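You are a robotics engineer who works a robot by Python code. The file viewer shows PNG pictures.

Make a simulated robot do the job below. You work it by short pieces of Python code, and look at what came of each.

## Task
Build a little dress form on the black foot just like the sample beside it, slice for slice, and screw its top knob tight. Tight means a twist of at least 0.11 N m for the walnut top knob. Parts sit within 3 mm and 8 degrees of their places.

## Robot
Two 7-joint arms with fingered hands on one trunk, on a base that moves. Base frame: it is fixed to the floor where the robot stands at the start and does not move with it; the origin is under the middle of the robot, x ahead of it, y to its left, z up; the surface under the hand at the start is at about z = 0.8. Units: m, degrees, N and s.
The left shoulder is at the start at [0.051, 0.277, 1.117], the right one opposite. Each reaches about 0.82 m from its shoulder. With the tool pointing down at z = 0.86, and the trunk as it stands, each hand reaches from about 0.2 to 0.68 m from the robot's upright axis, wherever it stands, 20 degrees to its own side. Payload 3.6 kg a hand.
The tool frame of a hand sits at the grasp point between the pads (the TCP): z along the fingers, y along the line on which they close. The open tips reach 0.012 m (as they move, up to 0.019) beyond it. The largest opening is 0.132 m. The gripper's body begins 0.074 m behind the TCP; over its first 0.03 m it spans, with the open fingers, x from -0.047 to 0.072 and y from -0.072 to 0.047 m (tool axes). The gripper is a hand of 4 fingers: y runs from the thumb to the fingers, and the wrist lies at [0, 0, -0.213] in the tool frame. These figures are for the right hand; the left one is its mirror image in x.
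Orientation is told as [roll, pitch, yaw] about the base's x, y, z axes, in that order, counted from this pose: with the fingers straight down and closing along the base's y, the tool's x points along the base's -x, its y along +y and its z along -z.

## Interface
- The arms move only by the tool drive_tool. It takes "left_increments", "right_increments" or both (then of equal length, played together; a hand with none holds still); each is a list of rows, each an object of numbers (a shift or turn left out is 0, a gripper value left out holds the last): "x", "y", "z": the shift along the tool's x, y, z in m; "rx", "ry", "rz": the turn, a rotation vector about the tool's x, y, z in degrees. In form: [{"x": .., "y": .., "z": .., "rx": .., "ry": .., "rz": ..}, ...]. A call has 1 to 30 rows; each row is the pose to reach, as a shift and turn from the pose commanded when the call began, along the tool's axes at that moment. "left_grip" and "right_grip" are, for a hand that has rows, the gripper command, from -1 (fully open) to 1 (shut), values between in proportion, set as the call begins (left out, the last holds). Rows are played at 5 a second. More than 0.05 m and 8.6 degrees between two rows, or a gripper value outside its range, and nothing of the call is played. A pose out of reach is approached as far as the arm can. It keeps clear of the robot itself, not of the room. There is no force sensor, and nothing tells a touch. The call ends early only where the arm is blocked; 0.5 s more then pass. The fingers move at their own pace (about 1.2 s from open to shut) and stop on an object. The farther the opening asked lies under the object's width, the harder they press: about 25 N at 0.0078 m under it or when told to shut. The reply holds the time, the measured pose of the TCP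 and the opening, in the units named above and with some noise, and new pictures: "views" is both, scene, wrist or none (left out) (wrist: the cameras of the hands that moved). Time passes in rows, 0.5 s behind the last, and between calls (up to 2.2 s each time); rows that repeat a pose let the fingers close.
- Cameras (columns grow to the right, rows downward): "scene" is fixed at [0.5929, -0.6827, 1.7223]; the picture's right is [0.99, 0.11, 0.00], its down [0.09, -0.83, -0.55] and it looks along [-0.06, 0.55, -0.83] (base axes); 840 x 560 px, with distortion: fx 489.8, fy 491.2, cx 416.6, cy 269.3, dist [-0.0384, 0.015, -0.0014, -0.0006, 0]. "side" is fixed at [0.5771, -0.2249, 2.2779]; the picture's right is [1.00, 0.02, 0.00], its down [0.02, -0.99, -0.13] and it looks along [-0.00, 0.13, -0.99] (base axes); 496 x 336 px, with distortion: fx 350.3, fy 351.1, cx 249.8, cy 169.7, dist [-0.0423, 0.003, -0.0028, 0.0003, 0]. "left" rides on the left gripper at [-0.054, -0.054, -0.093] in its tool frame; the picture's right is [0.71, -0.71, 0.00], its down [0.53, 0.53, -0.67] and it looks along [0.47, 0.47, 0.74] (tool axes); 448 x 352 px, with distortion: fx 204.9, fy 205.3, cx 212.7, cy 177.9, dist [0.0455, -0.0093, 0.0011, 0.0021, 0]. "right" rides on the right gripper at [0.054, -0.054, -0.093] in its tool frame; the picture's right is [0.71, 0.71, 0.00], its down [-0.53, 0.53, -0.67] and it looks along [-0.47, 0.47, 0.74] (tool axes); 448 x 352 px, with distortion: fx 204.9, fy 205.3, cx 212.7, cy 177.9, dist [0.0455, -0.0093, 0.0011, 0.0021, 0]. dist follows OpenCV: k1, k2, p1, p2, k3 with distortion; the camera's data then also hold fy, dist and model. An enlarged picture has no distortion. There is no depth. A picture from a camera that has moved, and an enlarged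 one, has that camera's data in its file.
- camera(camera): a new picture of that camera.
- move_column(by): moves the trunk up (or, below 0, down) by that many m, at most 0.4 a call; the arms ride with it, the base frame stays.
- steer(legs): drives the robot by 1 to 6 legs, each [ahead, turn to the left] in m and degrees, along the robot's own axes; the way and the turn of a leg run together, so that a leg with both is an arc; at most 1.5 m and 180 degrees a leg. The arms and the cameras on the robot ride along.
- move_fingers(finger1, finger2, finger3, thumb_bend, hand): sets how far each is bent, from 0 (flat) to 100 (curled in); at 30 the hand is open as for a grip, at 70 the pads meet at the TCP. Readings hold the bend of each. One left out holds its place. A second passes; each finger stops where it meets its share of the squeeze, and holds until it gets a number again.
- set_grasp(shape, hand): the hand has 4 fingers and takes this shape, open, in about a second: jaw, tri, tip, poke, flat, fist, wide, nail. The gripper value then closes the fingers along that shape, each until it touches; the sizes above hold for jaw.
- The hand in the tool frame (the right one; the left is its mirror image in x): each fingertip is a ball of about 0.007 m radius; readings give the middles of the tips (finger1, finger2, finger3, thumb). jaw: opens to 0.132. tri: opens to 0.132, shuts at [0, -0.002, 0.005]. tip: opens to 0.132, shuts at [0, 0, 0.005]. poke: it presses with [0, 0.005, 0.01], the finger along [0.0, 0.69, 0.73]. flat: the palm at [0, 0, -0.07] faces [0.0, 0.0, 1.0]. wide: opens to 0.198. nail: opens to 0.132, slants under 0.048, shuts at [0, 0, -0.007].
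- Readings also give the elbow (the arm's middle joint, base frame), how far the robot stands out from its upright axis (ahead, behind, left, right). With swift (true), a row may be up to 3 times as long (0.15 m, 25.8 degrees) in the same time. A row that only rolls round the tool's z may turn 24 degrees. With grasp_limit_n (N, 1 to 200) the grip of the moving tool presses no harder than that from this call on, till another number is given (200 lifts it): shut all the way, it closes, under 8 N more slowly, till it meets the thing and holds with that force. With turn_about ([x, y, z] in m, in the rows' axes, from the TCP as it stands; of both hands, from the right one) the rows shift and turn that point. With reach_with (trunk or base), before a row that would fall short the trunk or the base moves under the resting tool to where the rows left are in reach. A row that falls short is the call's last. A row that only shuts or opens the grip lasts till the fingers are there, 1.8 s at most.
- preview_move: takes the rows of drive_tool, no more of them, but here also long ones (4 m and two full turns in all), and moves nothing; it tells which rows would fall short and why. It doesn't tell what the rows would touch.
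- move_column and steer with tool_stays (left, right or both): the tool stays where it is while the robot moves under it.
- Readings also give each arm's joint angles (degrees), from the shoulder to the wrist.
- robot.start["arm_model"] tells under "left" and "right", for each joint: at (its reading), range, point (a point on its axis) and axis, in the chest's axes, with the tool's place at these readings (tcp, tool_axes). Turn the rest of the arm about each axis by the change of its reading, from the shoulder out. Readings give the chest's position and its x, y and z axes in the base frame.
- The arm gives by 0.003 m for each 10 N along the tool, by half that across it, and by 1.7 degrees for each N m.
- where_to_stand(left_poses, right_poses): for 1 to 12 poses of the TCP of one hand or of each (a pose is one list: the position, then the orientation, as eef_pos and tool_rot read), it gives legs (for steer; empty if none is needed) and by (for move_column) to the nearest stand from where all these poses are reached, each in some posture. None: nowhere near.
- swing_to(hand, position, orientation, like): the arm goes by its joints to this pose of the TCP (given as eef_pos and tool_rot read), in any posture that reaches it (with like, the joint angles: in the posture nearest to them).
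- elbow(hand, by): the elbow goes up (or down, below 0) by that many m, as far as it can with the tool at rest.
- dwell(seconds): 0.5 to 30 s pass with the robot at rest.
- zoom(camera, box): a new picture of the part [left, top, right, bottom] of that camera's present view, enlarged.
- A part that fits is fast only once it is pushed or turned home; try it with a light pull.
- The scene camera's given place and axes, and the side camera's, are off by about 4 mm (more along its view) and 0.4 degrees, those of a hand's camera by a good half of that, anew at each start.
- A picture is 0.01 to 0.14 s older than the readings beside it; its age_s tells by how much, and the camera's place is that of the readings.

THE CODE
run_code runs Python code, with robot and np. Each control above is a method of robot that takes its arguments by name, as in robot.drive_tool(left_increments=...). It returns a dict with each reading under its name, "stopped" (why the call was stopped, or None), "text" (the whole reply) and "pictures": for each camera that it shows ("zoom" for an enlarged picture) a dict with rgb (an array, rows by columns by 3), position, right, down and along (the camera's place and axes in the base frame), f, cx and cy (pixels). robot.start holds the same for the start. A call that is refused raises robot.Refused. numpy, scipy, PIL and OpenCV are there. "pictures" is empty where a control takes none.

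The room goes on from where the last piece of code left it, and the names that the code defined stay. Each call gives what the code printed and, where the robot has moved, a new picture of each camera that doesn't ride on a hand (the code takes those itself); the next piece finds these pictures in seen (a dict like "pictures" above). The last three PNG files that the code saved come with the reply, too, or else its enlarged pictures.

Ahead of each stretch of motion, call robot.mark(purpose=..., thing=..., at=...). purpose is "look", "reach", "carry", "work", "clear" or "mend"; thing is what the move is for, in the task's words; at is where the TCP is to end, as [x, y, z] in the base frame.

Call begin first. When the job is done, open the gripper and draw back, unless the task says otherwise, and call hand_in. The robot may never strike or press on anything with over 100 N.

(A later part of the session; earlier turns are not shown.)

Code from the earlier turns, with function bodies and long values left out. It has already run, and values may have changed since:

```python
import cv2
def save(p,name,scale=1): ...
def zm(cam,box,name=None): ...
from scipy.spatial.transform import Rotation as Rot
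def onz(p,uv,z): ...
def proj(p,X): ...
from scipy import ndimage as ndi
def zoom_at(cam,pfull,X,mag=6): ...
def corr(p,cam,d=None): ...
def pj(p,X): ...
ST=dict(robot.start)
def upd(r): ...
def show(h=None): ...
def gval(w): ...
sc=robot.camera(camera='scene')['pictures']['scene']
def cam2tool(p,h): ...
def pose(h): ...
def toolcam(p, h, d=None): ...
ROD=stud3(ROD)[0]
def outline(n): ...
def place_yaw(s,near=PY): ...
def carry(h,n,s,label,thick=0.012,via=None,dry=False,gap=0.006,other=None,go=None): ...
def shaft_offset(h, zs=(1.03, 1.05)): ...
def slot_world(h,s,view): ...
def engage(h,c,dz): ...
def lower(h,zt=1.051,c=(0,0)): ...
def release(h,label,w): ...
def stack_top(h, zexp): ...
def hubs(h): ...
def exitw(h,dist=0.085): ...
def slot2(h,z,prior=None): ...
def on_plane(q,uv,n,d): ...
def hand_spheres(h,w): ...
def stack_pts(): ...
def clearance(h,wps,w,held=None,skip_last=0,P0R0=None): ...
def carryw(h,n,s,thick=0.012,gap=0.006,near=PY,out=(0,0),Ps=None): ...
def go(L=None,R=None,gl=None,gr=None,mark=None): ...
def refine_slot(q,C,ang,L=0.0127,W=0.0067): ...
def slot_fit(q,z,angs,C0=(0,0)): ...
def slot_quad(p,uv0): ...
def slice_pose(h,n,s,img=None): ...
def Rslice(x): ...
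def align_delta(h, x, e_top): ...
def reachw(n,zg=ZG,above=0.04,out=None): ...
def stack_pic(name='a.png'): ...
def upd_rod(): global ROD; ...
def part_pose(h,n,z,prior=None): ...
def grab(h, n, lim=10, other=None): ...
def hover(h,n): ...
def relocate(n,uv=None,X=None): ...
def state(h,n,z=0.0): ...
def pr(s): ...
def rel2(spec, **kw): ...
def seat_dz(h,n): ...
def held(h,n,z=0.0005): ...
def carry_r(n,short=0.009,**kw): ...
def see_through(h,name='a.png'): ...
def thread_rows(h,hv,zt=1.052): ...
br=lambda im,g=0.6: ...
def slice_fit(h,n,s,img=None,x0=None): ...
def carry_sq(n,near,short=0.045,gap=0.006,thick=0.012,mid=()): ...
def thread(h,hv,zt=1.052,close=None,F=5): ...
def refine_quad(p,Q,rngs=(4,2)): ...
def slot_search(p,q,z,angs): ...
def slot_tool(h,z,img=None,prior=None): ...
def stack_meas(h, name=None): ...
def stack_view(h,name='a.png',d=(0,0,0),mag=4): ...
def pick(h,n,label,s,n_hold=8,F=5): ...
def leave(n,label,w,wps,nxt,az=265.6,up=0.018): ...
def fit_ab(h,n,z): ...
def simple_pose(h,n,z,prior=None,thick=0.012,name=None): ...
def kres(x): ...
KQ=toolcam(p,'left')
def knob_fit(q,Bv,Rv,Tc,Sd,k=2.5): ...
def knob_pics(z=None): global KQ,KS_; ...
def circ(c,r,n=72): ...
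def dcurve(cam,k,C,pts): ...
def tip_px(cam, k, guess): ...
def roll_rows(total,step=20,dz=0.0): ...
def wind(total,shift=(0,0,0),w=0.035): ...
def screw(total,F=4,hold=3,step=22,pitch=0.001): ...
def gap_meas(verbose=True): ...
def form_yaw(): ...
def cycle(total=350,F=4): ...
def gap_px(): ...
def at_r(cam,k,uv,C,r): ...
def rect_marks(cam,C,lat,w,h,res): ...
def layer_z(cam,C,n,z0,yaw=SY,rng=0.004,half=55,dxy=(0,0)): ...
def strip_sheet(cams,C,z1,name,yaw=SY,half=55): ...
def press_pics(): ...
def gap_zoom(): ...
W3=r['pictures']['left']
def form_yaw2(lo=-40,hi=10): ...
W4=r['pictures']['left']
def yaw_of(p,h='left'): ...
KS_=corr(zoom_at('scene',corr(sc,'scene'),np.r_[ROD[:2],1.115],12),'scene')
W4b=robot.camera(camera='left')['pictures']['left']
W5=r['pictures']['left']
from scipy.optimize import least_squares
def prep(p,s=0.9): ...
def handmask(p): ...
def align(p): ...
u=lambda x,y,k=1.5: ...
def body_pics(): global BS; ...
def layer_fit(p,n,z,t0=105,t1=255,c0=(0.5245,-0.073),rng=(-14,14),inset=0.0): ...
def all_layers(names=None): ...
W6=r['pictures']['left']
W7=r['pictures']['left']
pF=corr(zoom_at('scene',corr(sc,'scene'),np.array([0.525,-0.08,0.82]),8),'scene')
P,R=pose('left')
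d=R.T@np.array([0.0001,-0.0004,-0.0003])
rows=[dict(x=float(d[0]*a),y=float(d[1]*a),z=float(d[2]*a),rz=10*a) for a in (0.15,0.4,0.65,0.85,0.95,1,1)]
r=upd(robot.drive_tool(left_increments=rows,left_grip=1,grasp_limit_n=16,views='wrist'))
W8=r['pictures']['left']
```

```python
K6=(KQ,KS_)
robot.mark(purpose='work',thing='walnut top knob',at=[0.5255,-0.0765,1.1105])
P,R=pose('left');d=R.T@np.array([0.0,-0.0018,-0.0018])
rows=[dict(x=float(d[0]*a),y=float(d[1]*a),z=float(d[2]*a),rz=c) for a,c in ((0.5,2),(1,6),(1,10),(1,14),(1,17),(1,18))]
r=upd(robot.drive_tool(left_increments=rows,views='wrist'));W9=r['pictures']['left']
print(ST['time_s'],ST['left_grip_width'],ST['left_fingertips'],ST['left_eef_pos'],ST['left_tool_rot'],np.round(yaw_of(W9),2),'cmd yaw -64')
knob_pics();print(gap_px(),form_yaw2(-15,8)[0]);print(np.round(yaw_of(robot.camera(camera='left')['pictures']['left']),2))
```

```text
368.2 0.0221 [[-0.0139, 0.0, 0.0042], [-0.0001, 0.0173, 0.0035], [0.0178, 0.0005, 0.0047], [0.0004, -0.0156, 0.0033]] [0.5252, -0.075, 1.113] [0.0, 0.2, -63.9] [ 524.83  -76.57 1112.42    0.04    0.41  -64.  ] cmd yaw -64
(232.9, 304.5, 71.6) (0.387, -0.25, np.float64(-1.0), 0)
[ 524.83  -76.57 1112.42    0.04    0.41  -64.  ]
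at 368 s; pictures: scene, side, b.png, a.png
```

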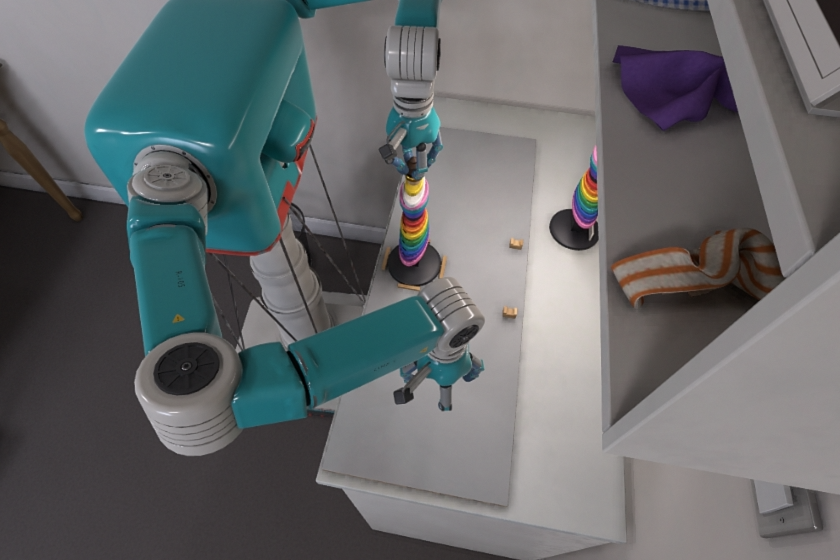

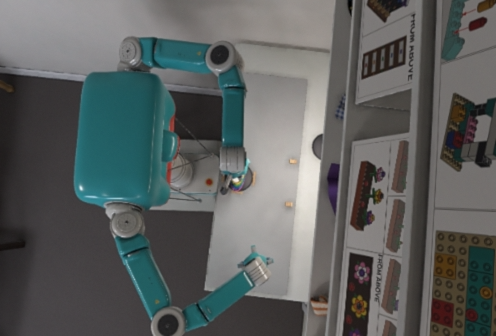

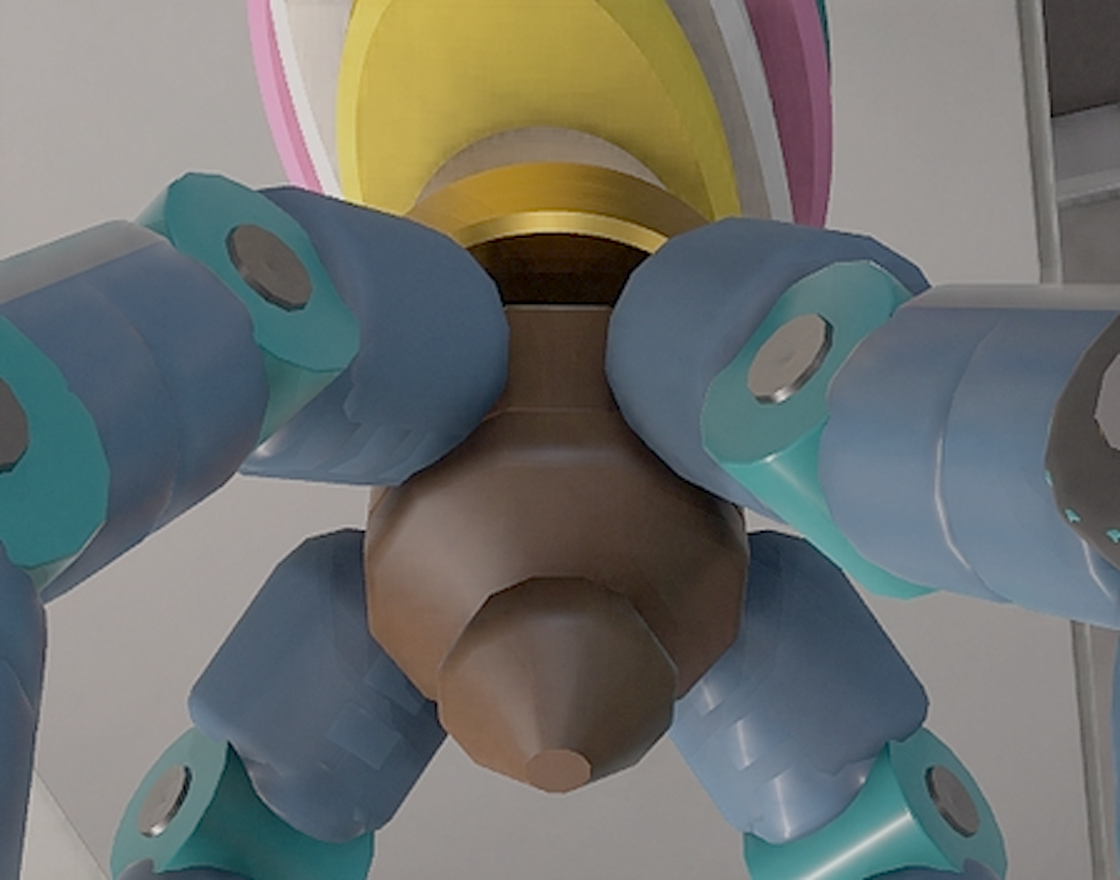

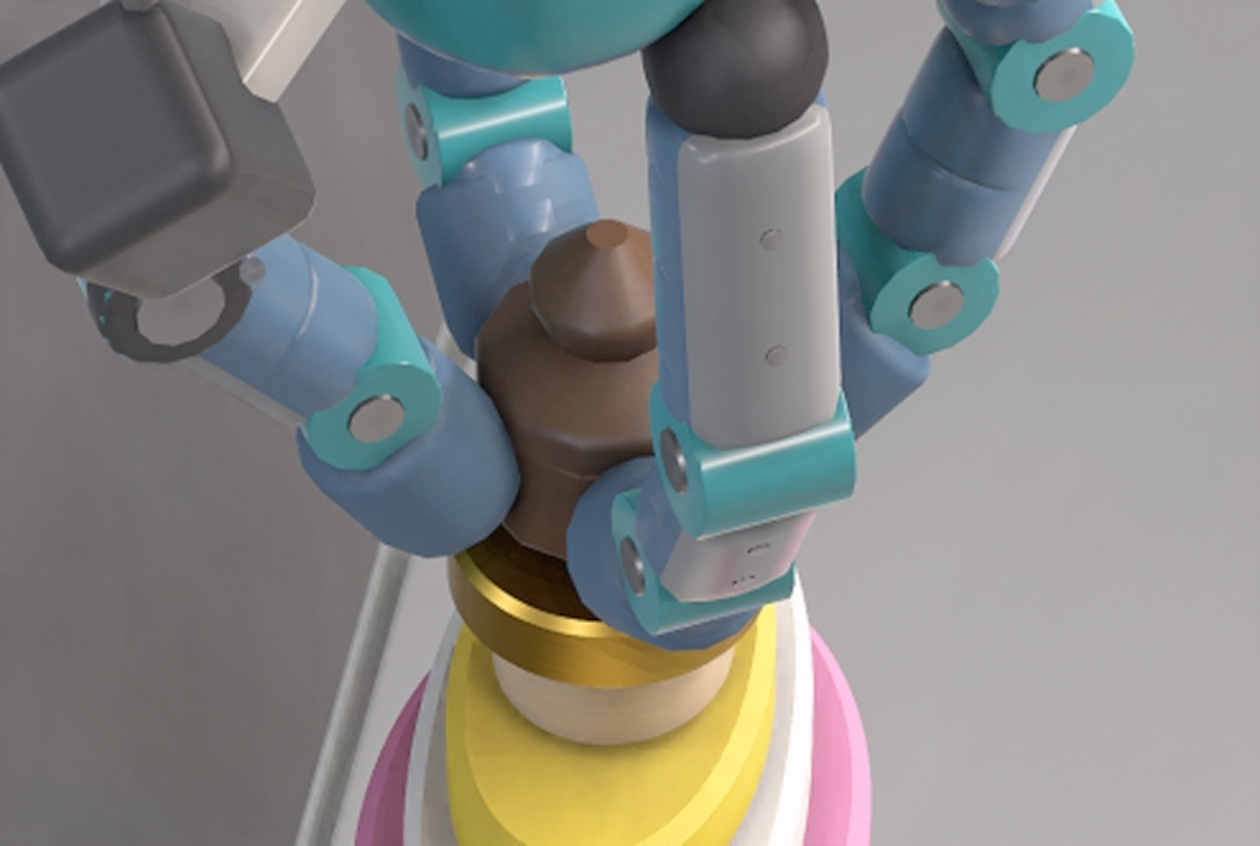

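```python
BX=[[0,0,150,118],[298,0,448,118],[140,0,290,118],[0,100,100,179],[348,100,448,179]]
ZA=[zm('left',b) for b in BX]
robot.mark(purpose='clear',thing='walnut top knob',at=[0.5252,-0.0758,1.111])
r=upd(robot.drive_tool(left_increments=[dict(z=0.0)],left_grip=gval(0.06),views='wrist'));W10=r['pictures']['left']
ZB=[zm('left',b) for b in BX]
print(ST['time_s'],ST['left_grip_width'],ST['left_eef_pos'],ST['left_tool_rot'],np.round(yaw_of(W10),2),'cmd yaw -64')
knob_pics();print(gap_px(),form_yaw2(-15,8)[0])
save(br(np.vstack([np.hstack([cv2.resize(z['rgb'],(299,235)) for z in Z]) for Z in (ZA,ZB)]),0.7),'c.png')
```

```text
370.2 0.06 [0.5238, -0.0768, 1.1106] [0.0, 0.4, -64.2] [ 524.9   -75.62 1112.28    0.06    0.35  -64.16] cmd yaw -64
(248.6, 309.5, 60.9) (0.387, 0.0, np.float64(-1.0), 0)
at 370 s; pictures: scene, side, b.png, a.png, c.png
```

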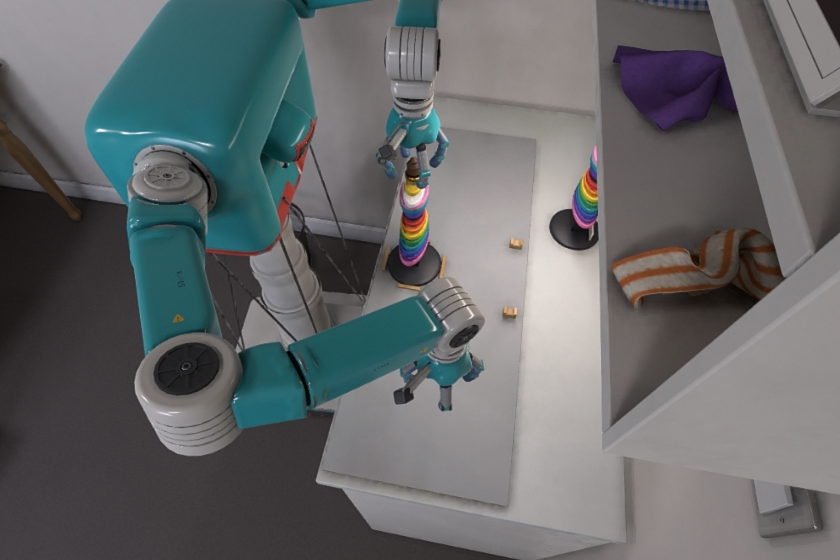

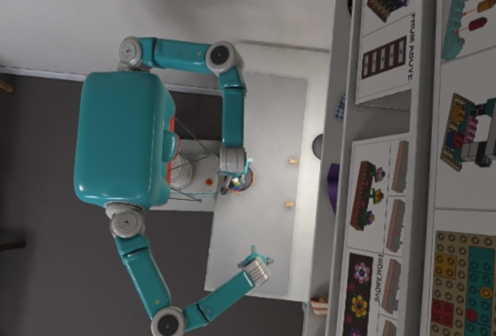

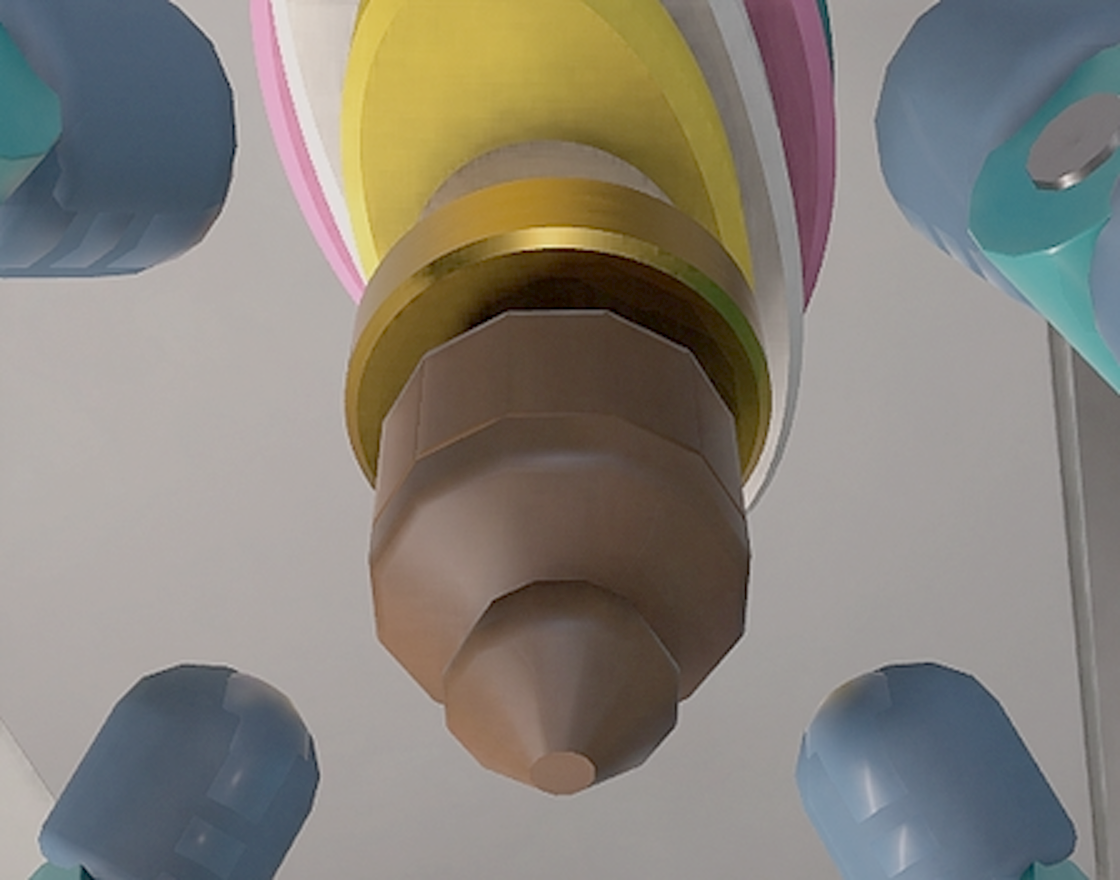

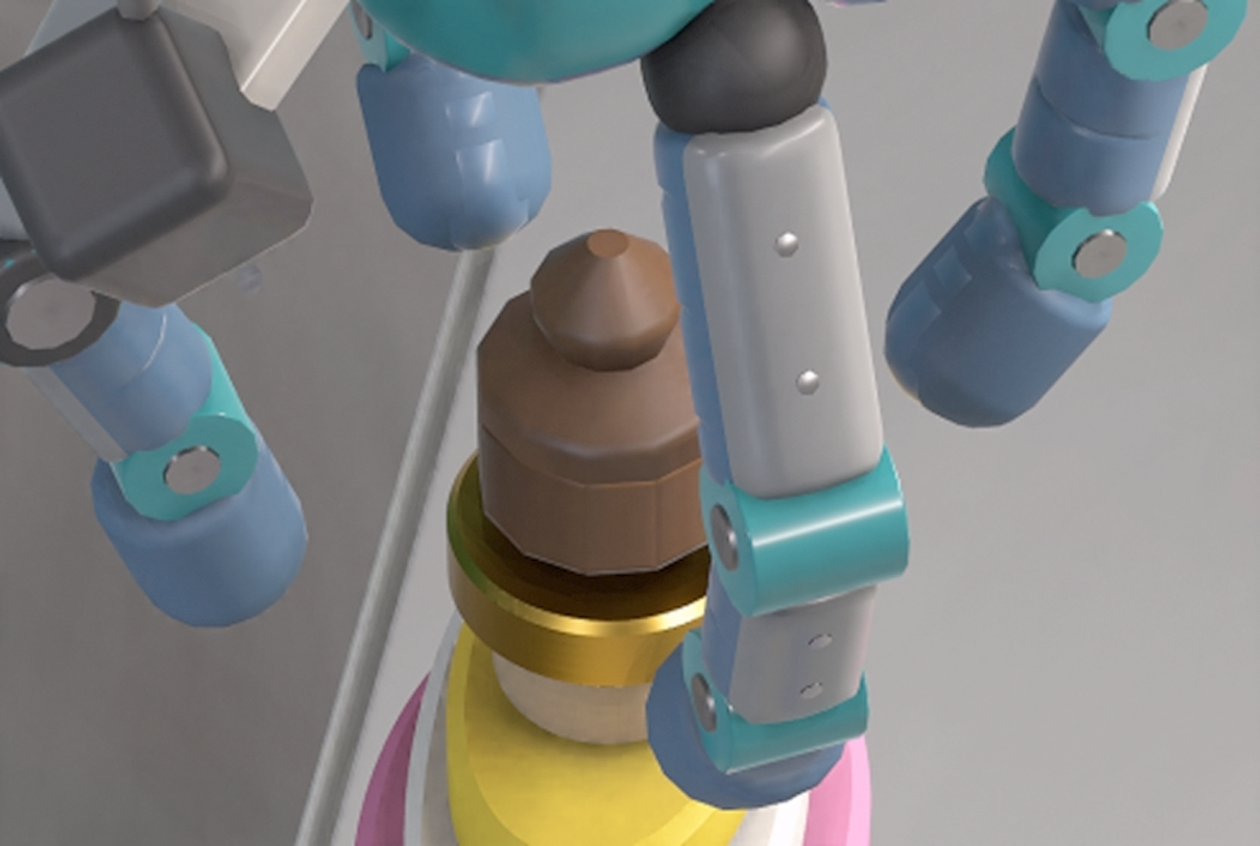

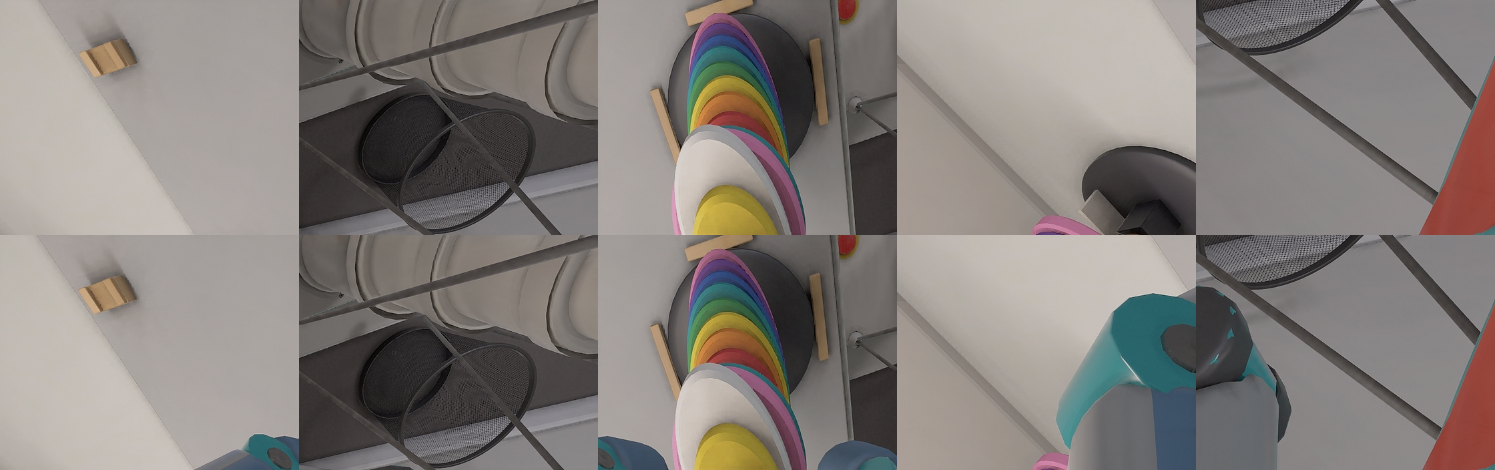

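```python
P,R=pose('left')
def worldcam(z):
    q=toolcam(z,'left');q=dict(q);q['position']=P+R@q['position']
    for a in('right','down','along'): q[a]=R@q[a]
    return q
# regions (in the 299x235 previews) and their heights
REG=[(0,[70,30,145,85],0.812),(0,[10,10,75,90],0.803),(0,[100,100,175,190],0.803),(1,[55,90,125,190],0.02),(1,[170,110,245,215],0.28),(1,[235,165,297,200],0.05),
     (2,[48,84,72,130],0.81),(2,[212,35,236,128],0.81),(2,[84,1,112,30],0.81),(2,[135,1,160,13],0.81),(3,[5,60,110,170],0.81)]
dat=[]
for i,b,z in REG:
    qa,qb=worldcam(ZA[i]),worldcam(ZB[i]);H,W_=qa['rgb'].shape[:2];s=W_/299
    Fa,Fb=[ (lambda f:ndi.gaussian_filter(f,1.2)-ndi.gaussian_filter(f,5))(np.log(q['rgb'].astype(float).mean(2)+10)) for q in (qa,qb)]
    g=np.hypot(*np.gradient(Fb));m=np.zeros_like(g,bool);m[max(3,int(b[1]*s)):int(b[3]*s),int(b[0]*s):int(b[2]*s)]=True
    V,U_=np.nonzero(m&(g>np.percentile(g[m],75)));X=onz(qb,np.c_[U_,V].astype(float),z)
    dat.append((qa,ndi.spline_filter(Fa),X,Fb[V,U_],1/np.sqrt(len(V))/Fb[V,U_].std()))
def res(x):
    o=[];Rm=Rot.from_rotvec(np.radians(x[3:])).as_matrix()
    for qa,Fa,X,f,w in dat:
        q=dict(qa);q['position']=P+Rm@(qa['position']-P)+x[:3]/1000
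        for a in('right','down','along'): q[a]=Rm@qa[a]
        uv=pj(q,X);o.append(w*(ndi.map_coordinates(Fa,[uv[:,1],uv[:,0]],order=3,prefilter=False,mode='nearest')-f))
    return np.concatenate(o)
s=least_squares(res,[0,0,0,0,0,0.2],x_scale=[1,1,1,.1,.1,.1],diff_step=None)
print('loaded minus free: mm',s.x[:3].round(2),'deg',s.x[3:].round(3),'twist Nm',round(s.x[5]/1.7,3),'cost',s.cost,'at zero',0.5*(res(np.zeros(6))**2).sum())
print('knob tip',onz(KS_,[u(607,243)],1.1282))
```

```text
loaded minus free: mm [0.04 0.3  1.34] deg [-0.036  0.004  0.141] twist Nm 0.083 cost 0.23931606989495122 at zero 2.54688259860405
knob tip [[ 0.5254 -0.0728  1.1282]]
at 370 s; pictures: none, as the robot has not moved
```

```python
def prep2(p,s=0.8):
    f=np.log(p['rgb'].astype(float).mean(2)+10);return ndi.gaussian_filter(f,s)-ndi.gaussian_filter(f,2.0)
def align2(ref,p,regs,viz=None):
    Fr=prep2(ref);F=ndi.spline_filter(prep2(p));rc=corr(ref,'left');pc=corr(p,'left');g=np.hypot(*np.gradient(Fr));D=[]
    mp=ndi.binary_erosion(handmask(p),iterations=3,border_value=1)
    im=br(cv2.resize(ref['rgb'],None,fx=2.5,fy=2.5,interpolation=cv2.INTER_CUBIC),0.7).copy()
    for poly,z in regs:
        m=np.zeros((352,448),np.uint8);cv2.fillPoly(m,[np.round(np.array(poly)/2.5).astype(np.int32)],1);m=m>0
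        V,U_=np.nonzero(m&(g>np.percentile(g[m],50)));X=onz(rc,np.c_[U_,V].astype(float),z);uv=proj(pc,X)
        k=(uv[:,0]>3)&(uv[:,0]<444)&(uv[:,1]>3)&(uv[:,1]<348)
        if z!=0.8101: k[k]&=mp[uv[k,1].astype(int),uv[k,0].astype(int)]
        if k.sum()<10: continue
        for a,b in zip(U_[k],V[k]): cv2.circle(im,(int(a*2.5+1),int(b*2.5+1)),1,(255,0,0),-1)
        D.append((X[k],Fr[V[k],U_[k]]))
    T,_=cam2tool(p,'left')
    def res(x):
        q=dict(pc);R=Rot.from_rotvec(np.radians(x[3:])).as_matrix();q['position']=T+R@(pc['position']-T)+x[:3]/1000
        for a in('right','down','along'): q[a]=R@pc[a]
        o=[]
        for X,f in D:
            uv=proj(q,X);v=ndi.map_coordinates(F,[uv[:,1],uv[:,0]],order=3,prefilter=False,mode='nearest');o.append((v/v.std()-f/f.std())/np.sqrt(len(f))*20)
        return np.r_[np.concatenate(o),x[:3]/1.0,x[3:5]/0.15]
    s=least_squares(res,np.zeros(6),x_scale=[1,1,1,.1,.1,.1])
    if viz: save(im,viz)
    return s.x,np.sqrt(np.diag(np.linalg.inv(s.jac.T@s.jac))),s.cost
regs=[([(15,250),(190,315),(190,345),(15,280)],0.803),([(15,415),(150,450),(150,490),(15,455)],0.81),([(945,410),(1100,285),(1110,310),(955,440)],0.803),
      ([(945,500),(1105,400),(1105,435),(950,540)],0.81),([(915,165),(1105,270),(1100,295),(905,190)],0.803),([(655,10),(850,120),(840,140),(645,28)],0.803),
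      ([(412,95),(430,95),(436,130),(410,130)],0.8101),([(590,12),(632,20),(630,52),(600,38)],0.8101),([(626,130),(648,130),(642,165),(624,160)],0.8101),([(860,100),(935,8),(975,8),(885,118)],0.03)]
y5=yaw_of(W5)
for n,p,cmd,dz in (('W3',W3,-104,0),('W4',W4,-115,-5),('W4b',W4b,-115,-5)):
    x,e,c=align2(W5,p,regs,'a.png' if n=='W3' else None);y=yaw_of(p)
    print(n,'xyz',(y[:3]+x[:3]-y5[:3]-[0,0,dz]).round(2),'give',round((y[5]+x[5]-cmd)-(y5[5]+115),3),'err',e.round(2),round(c,1))
```

```text
W3 xyz [-0.1   0.3   0.17] give 0.167 err [0.16 0.08 0.14 0.01 0.03 0.01] 340.2
W4 xyz [0.02 0.03 2.52] give 0.415 err [0.16 0.08 0.13 0.01 0.03 0.01] 206.1
W4b xyz [0.54 0.54 2.14] give 0.106 err [0.16 0.08 0.13 0.01 0.03 0.01] 194.5
at 370 s; pictures: a.png
```

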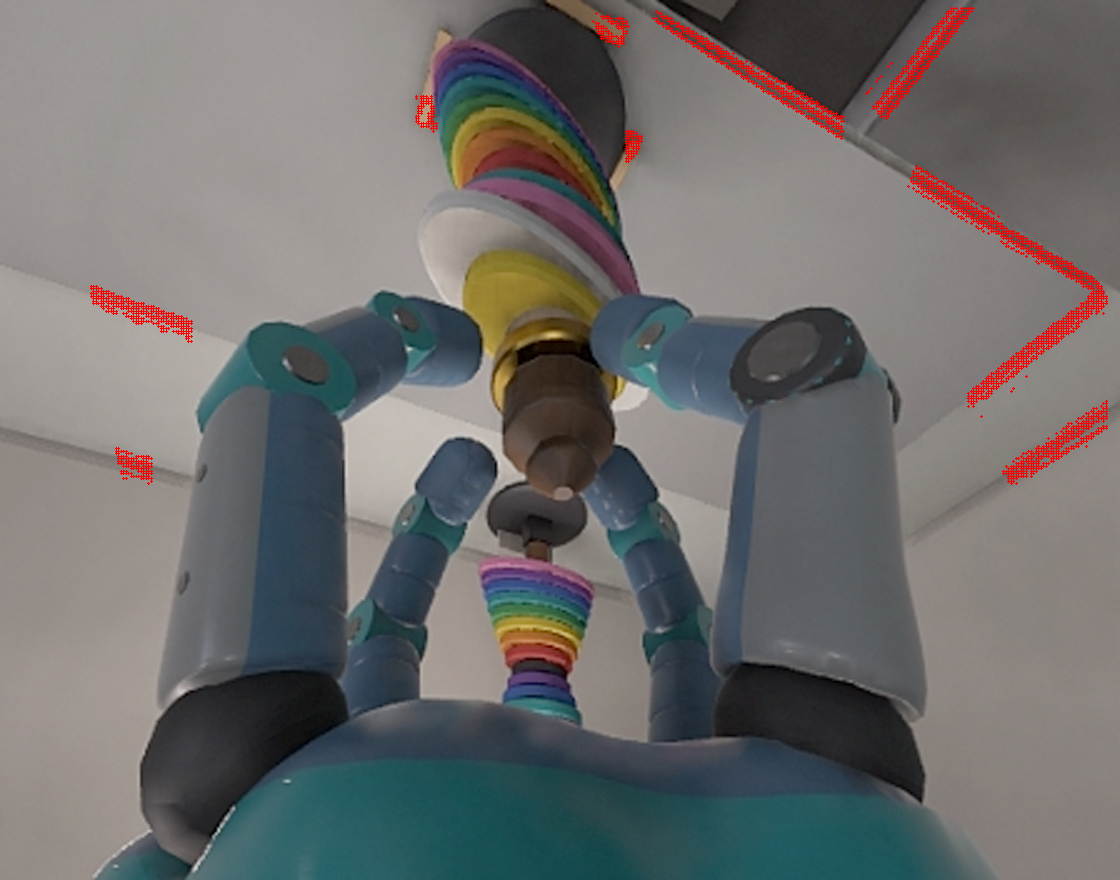

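```python
L=all_layers()
pF=corr(zoom_at('scene',corr(sc,'scene'),np.array([0.525,-0.08,0.82]),8),'scene')
save(br(cv2.resize(pF['rgb'],None,fx=1.5,fy=1.5,interpolation=cv2.INTER_CUBIC),0.5),'c.png')
p=corr(zoom_at('scene',corr(sc,'scene'),np.array([0.525,-0.085,0.99]),3.4),'scene')
save(br(cv2.resize(p['rgb'],None,fx=1.5,fy=1.5,interpolation=cv2.INTER_CUBIC),0.6),'a.png')
p=zm('left',[140,0,300,126]);save(br(cv2.resize(p['rgb'],None,fx=2.5,fy=2.5,interpolation=cv2.INTER_CUBIC),0.7),'b.png')
```

```text
pinkL (0.387, 0.0, 0.0, -0.5)
purpleL (0.371, -0.5, 0.0, -0.5)
blueL (0.374, -0.5, 0.5, -1.0)
tealL (0.359, 1.0, 0.5, -1.0)
green (0.359, 3.0, 0.5, -0.5)
yellowL (0.387, 1.0, 0.5, -1.0)
orange (0.344, 9.5, -1.0, -1.0)
red (0.36, 1.5, 0.5, 0.0)
black (0.384, 4.0, 0.5, 0.0)
purpleS (0.387, 6.0, 0.0, -0.5)
blueS (0.376, 7.5, -0.5, 0.0)
tealS (0.342, -0.5, 1.5, -0.5)
pinkS (0.387, 0.5, 1.0, 0.0)
white (0.386, 3.5, 0.5, 0.5)
yellowS (0.387, -0.5, 1.0, 1.0)
at 370 s; pictures: c.png, a.png, b.png
```

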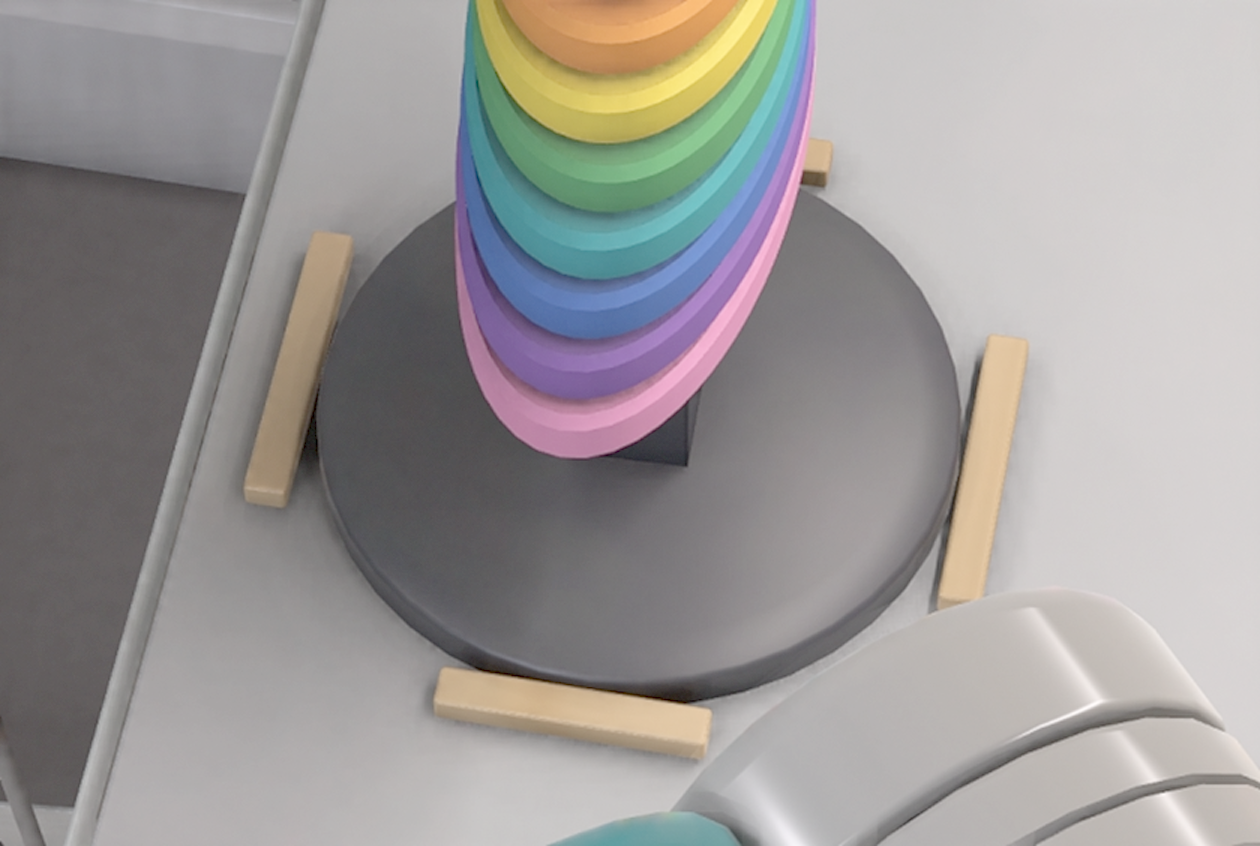

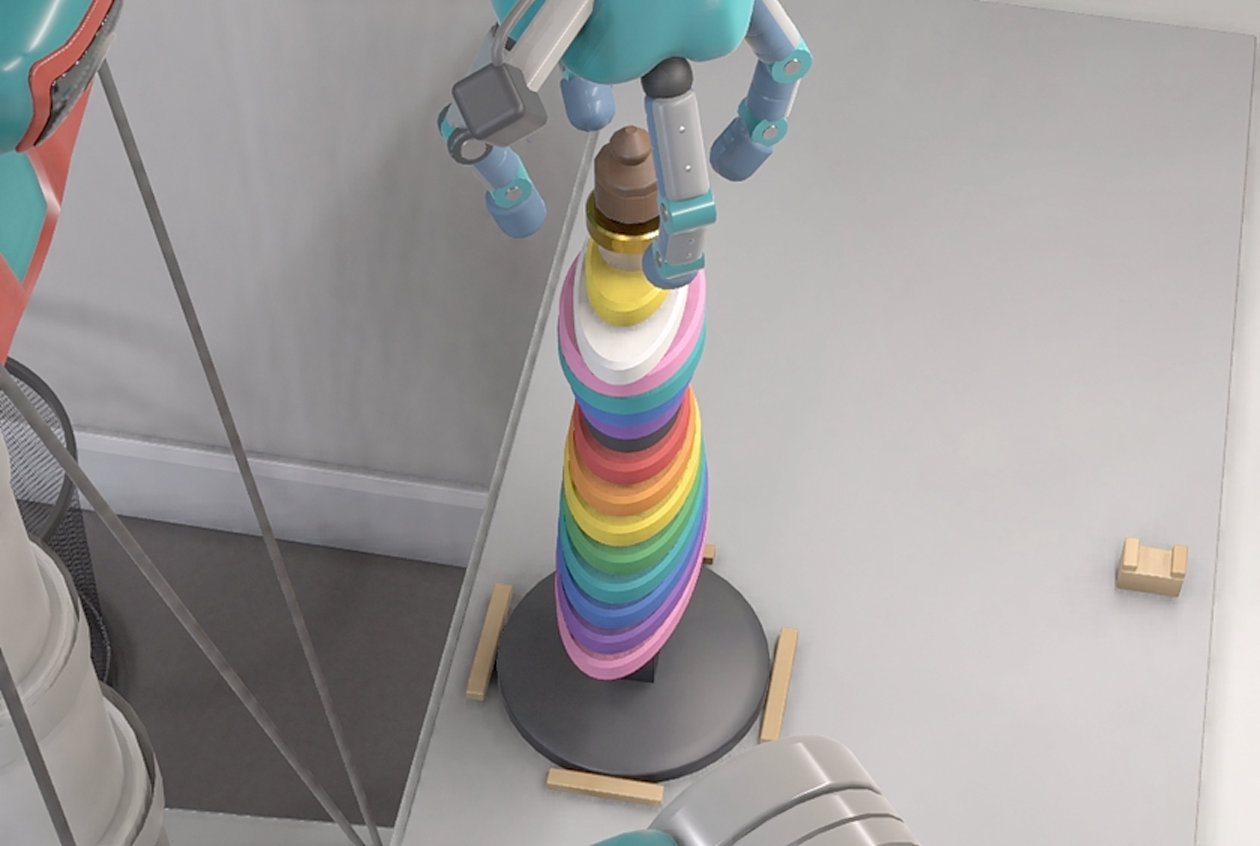

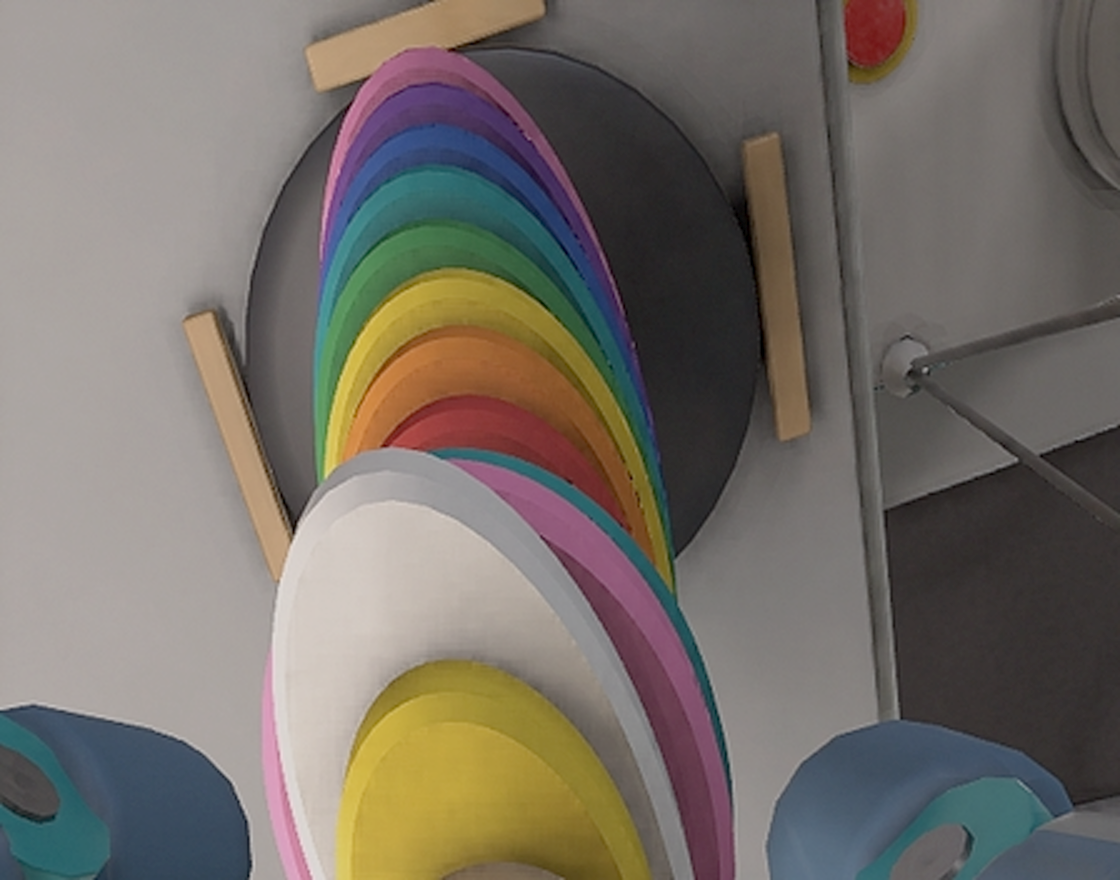

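```python
P,R=pose('left')
Wp=[(0,0,0.012),(0,0,0.034),(0,0.006,0.056),(-0.002,0.028,0.072),(-0.006,0.064,0.08),(-0.011,0.106,0.082),(-0.016,0.146,0.082),(-0.019,0.174,0.082),(-0.02,0.184,0.082)]
rows=[dict(zip('xyz',map(float,R.T@np.array(w)))) for w in Wp]
pv=robot.preview_move(left_increments=rows)['text'];print(pv[:80])
if pv.startswith('every row'):
    robot.mark(purpose='clear',thing='dress form',at=list(map(float,P+np.array(Wp[-1]))))
    r=upd(robot.drive_tool(left_increments=rows,left_grip=-1))
show()
p=corr(zoom_at('scene',corr(sc,'scene'),np.array([0.525,-0.085,0.99]),3.4),'scene')
save(br(cv2.resize(p['rgb'],None,fx=1.5,fy=1.5,interpolation=cv2.INTER_CUBIC),0.65),'a.png')
KS_=corr(zoom_at('scene',corr(sc,'scene'),np.r_[ROD[:2],1.107],12),'scene')
save(br(cv2.resize(KS_['rgb'],None,fx=1.5,fy=1.5,interpolation=cv2.INTER_CUBIC),0.7),'b.png')
p=robot.camera(camera='left')['pictures']['left'];save(br(cv2.resize(p['rgb'],None,fx=2.5,fy=2.5,interpolation=cv2.INTER_CUBIC),0.7),'c.png')
```

```text
every row is in reach
left fingertips at the last pose, as now bent (base frame)
left [0.5053, 0.1089, 1.1918] [0.1, 0.0, -64.2] w 0.1311 jaw bend [30.0, 30.0, 30.0, 31.0] q [107.9, 50.1, -62.8, 108.6, -61.0, 101.0, -67.2]
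right [0.6025, -0.3995, 0.9792] [0.2, -0.2, 10.1] w 0.0694 jaw bend [49.0, 49.0, 49.0, 49.0] q [78.0, 82.7, -80.6, 103.8, 98.0, -78.1, -63.5]
t 372.4 stopped None base [0.1597, -0.0037, -0.1] chest [0.1635, 0.0001, 1.1811]
at 372 s; pictures: scene, side, a.png, b.png, c.png
```

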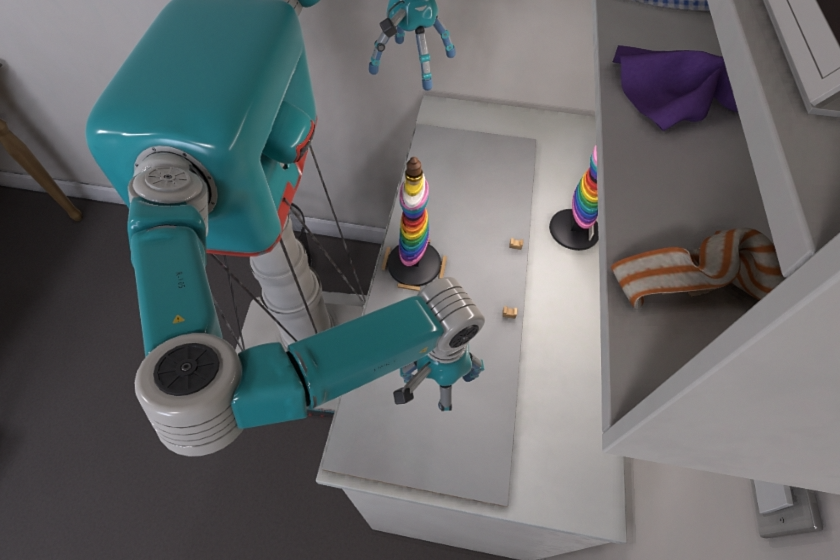

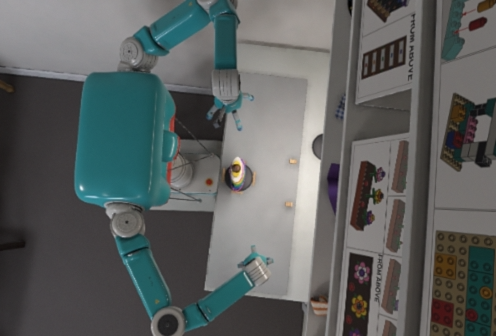

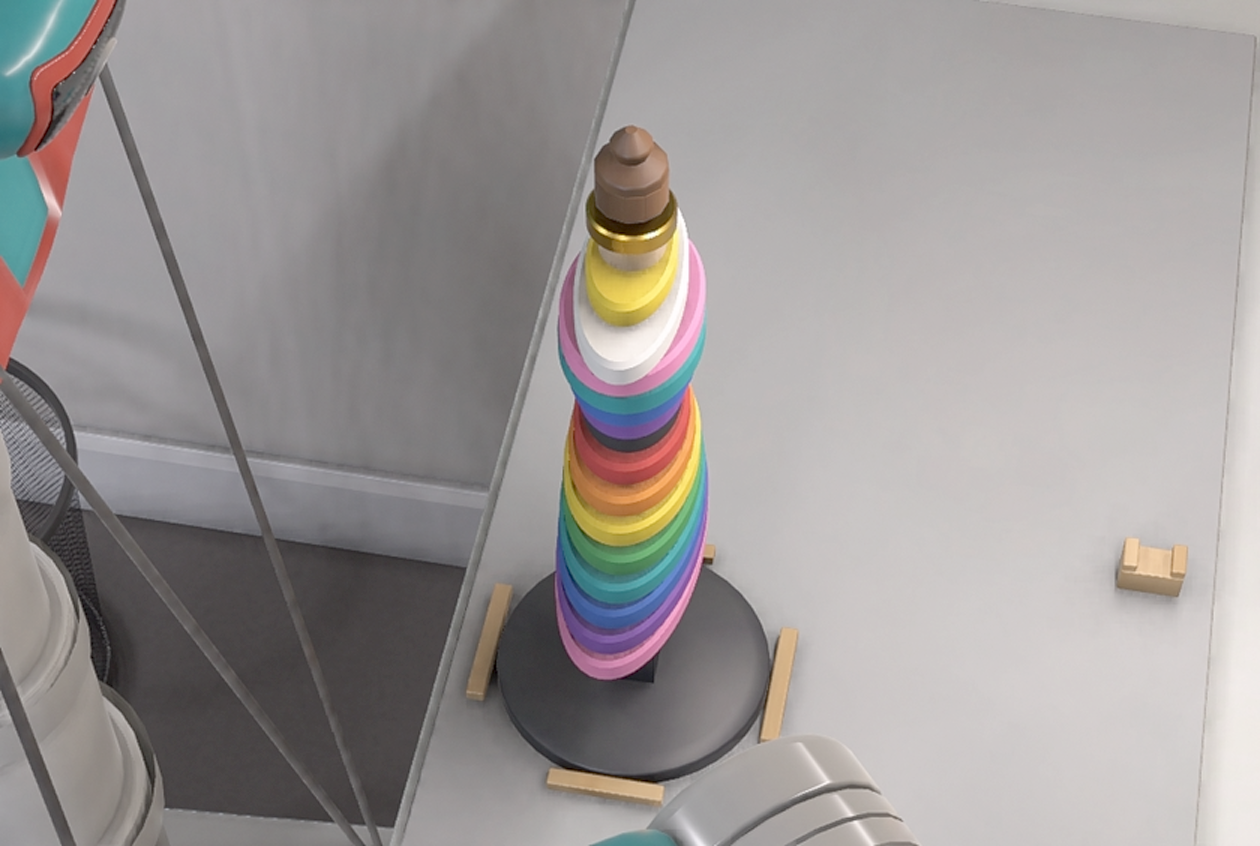

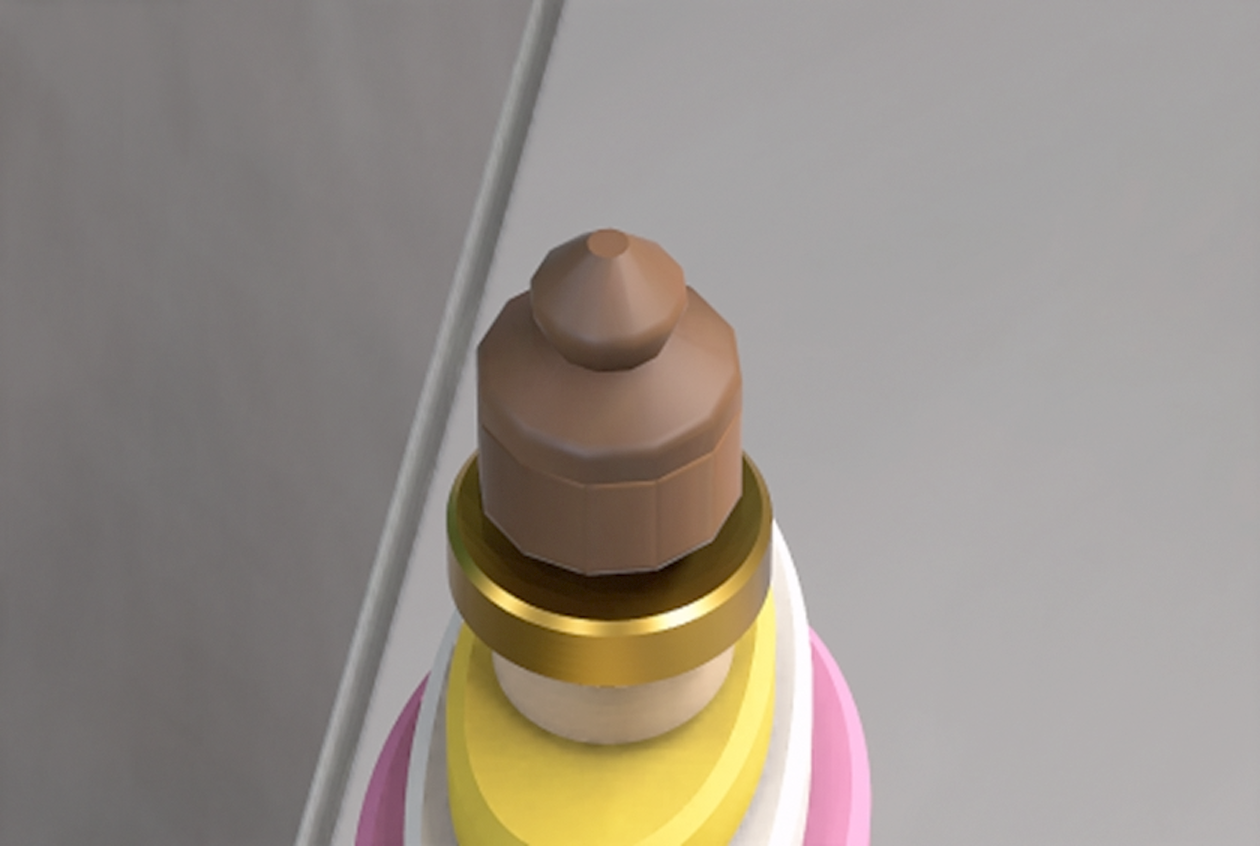

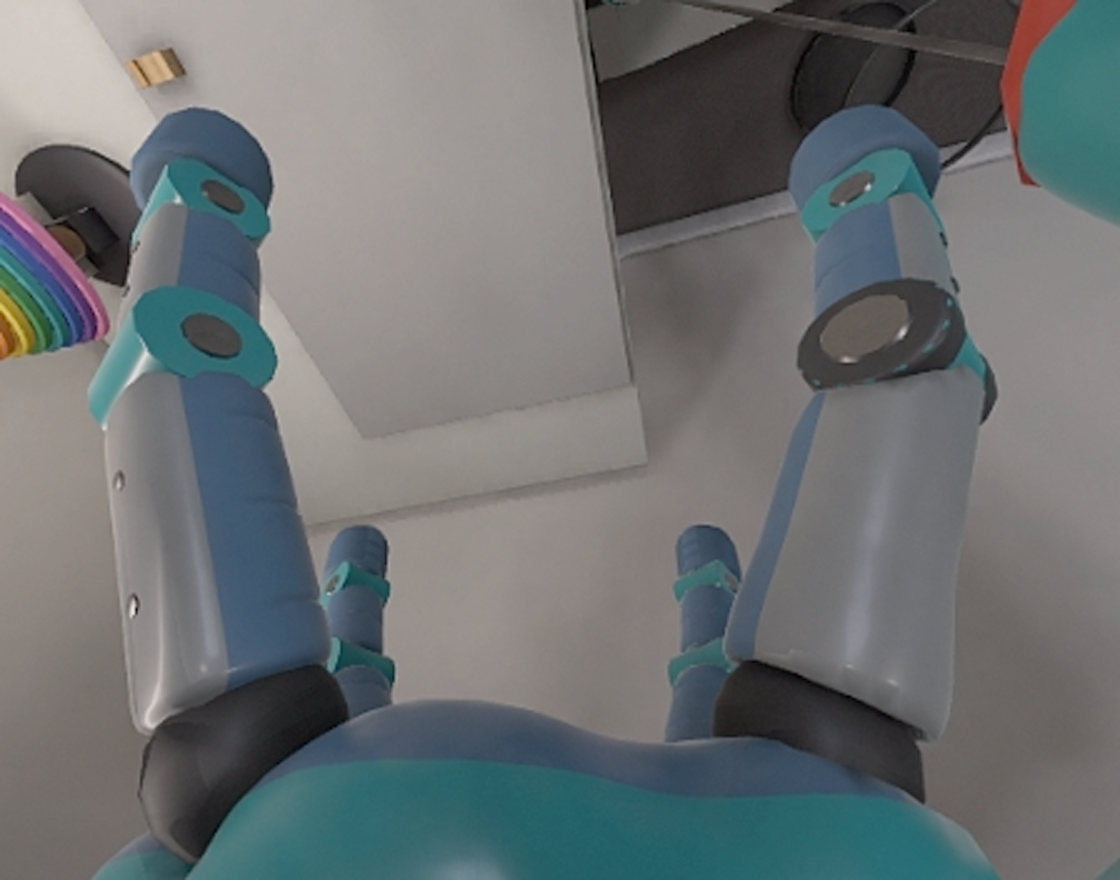

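```python
print(ST['left_elbow'],ST['right_elbow'],ST['stands out'])
sd=robot.camera(camera='side')['pictures']['side'];s2=robot.camera(camera='scene')['pictures']['scene']
print('counter back-left edge',onz(corr(s2,'scene'),[[424,95],[590,112]],0.8),onz(corr(sd,'side'),[[240,43],[325,50]],0.8))
pS=corr(zoom_at('side',corr(sd,'side'),np.array([0.525,-0.074,0.95]),8),'side')
im=cv2.resize(pS['rgb'],None,fx=2.5,fy=2.5,interpolation=cv2.INTER_CUBIC)
save(br(im,0.6),'a.png')
pz=zm('side',[120,0,320,135]);save(br(cv2.resize(pz['rgb'],None,fx=2,fy=2,interpolation=cv2.INTER_CUBIC),0.7),'b.png')
print(pj(pS,[[0.5252,-0.0741,1.1282],[0.5252,-0.0741,0.815]])*2.5)
```

```text
[0.4608, 0.388, 1.3399] [0.355, -0.5444, 1.2485] [0.511, 0.26, 0.448, 0.62]
counter back-left edge [[0.4926 0.5269 0.8   ]
 [0.9734 0.5009 0.8   ]] [[0.5119 0.5264 0.8   ]
 [0.8921 0.5044 0.8   ]]
[[590.5416 294.2148]
 [651.1326 487.4376]]
at 372 s; pictures: a.png, b.png
```

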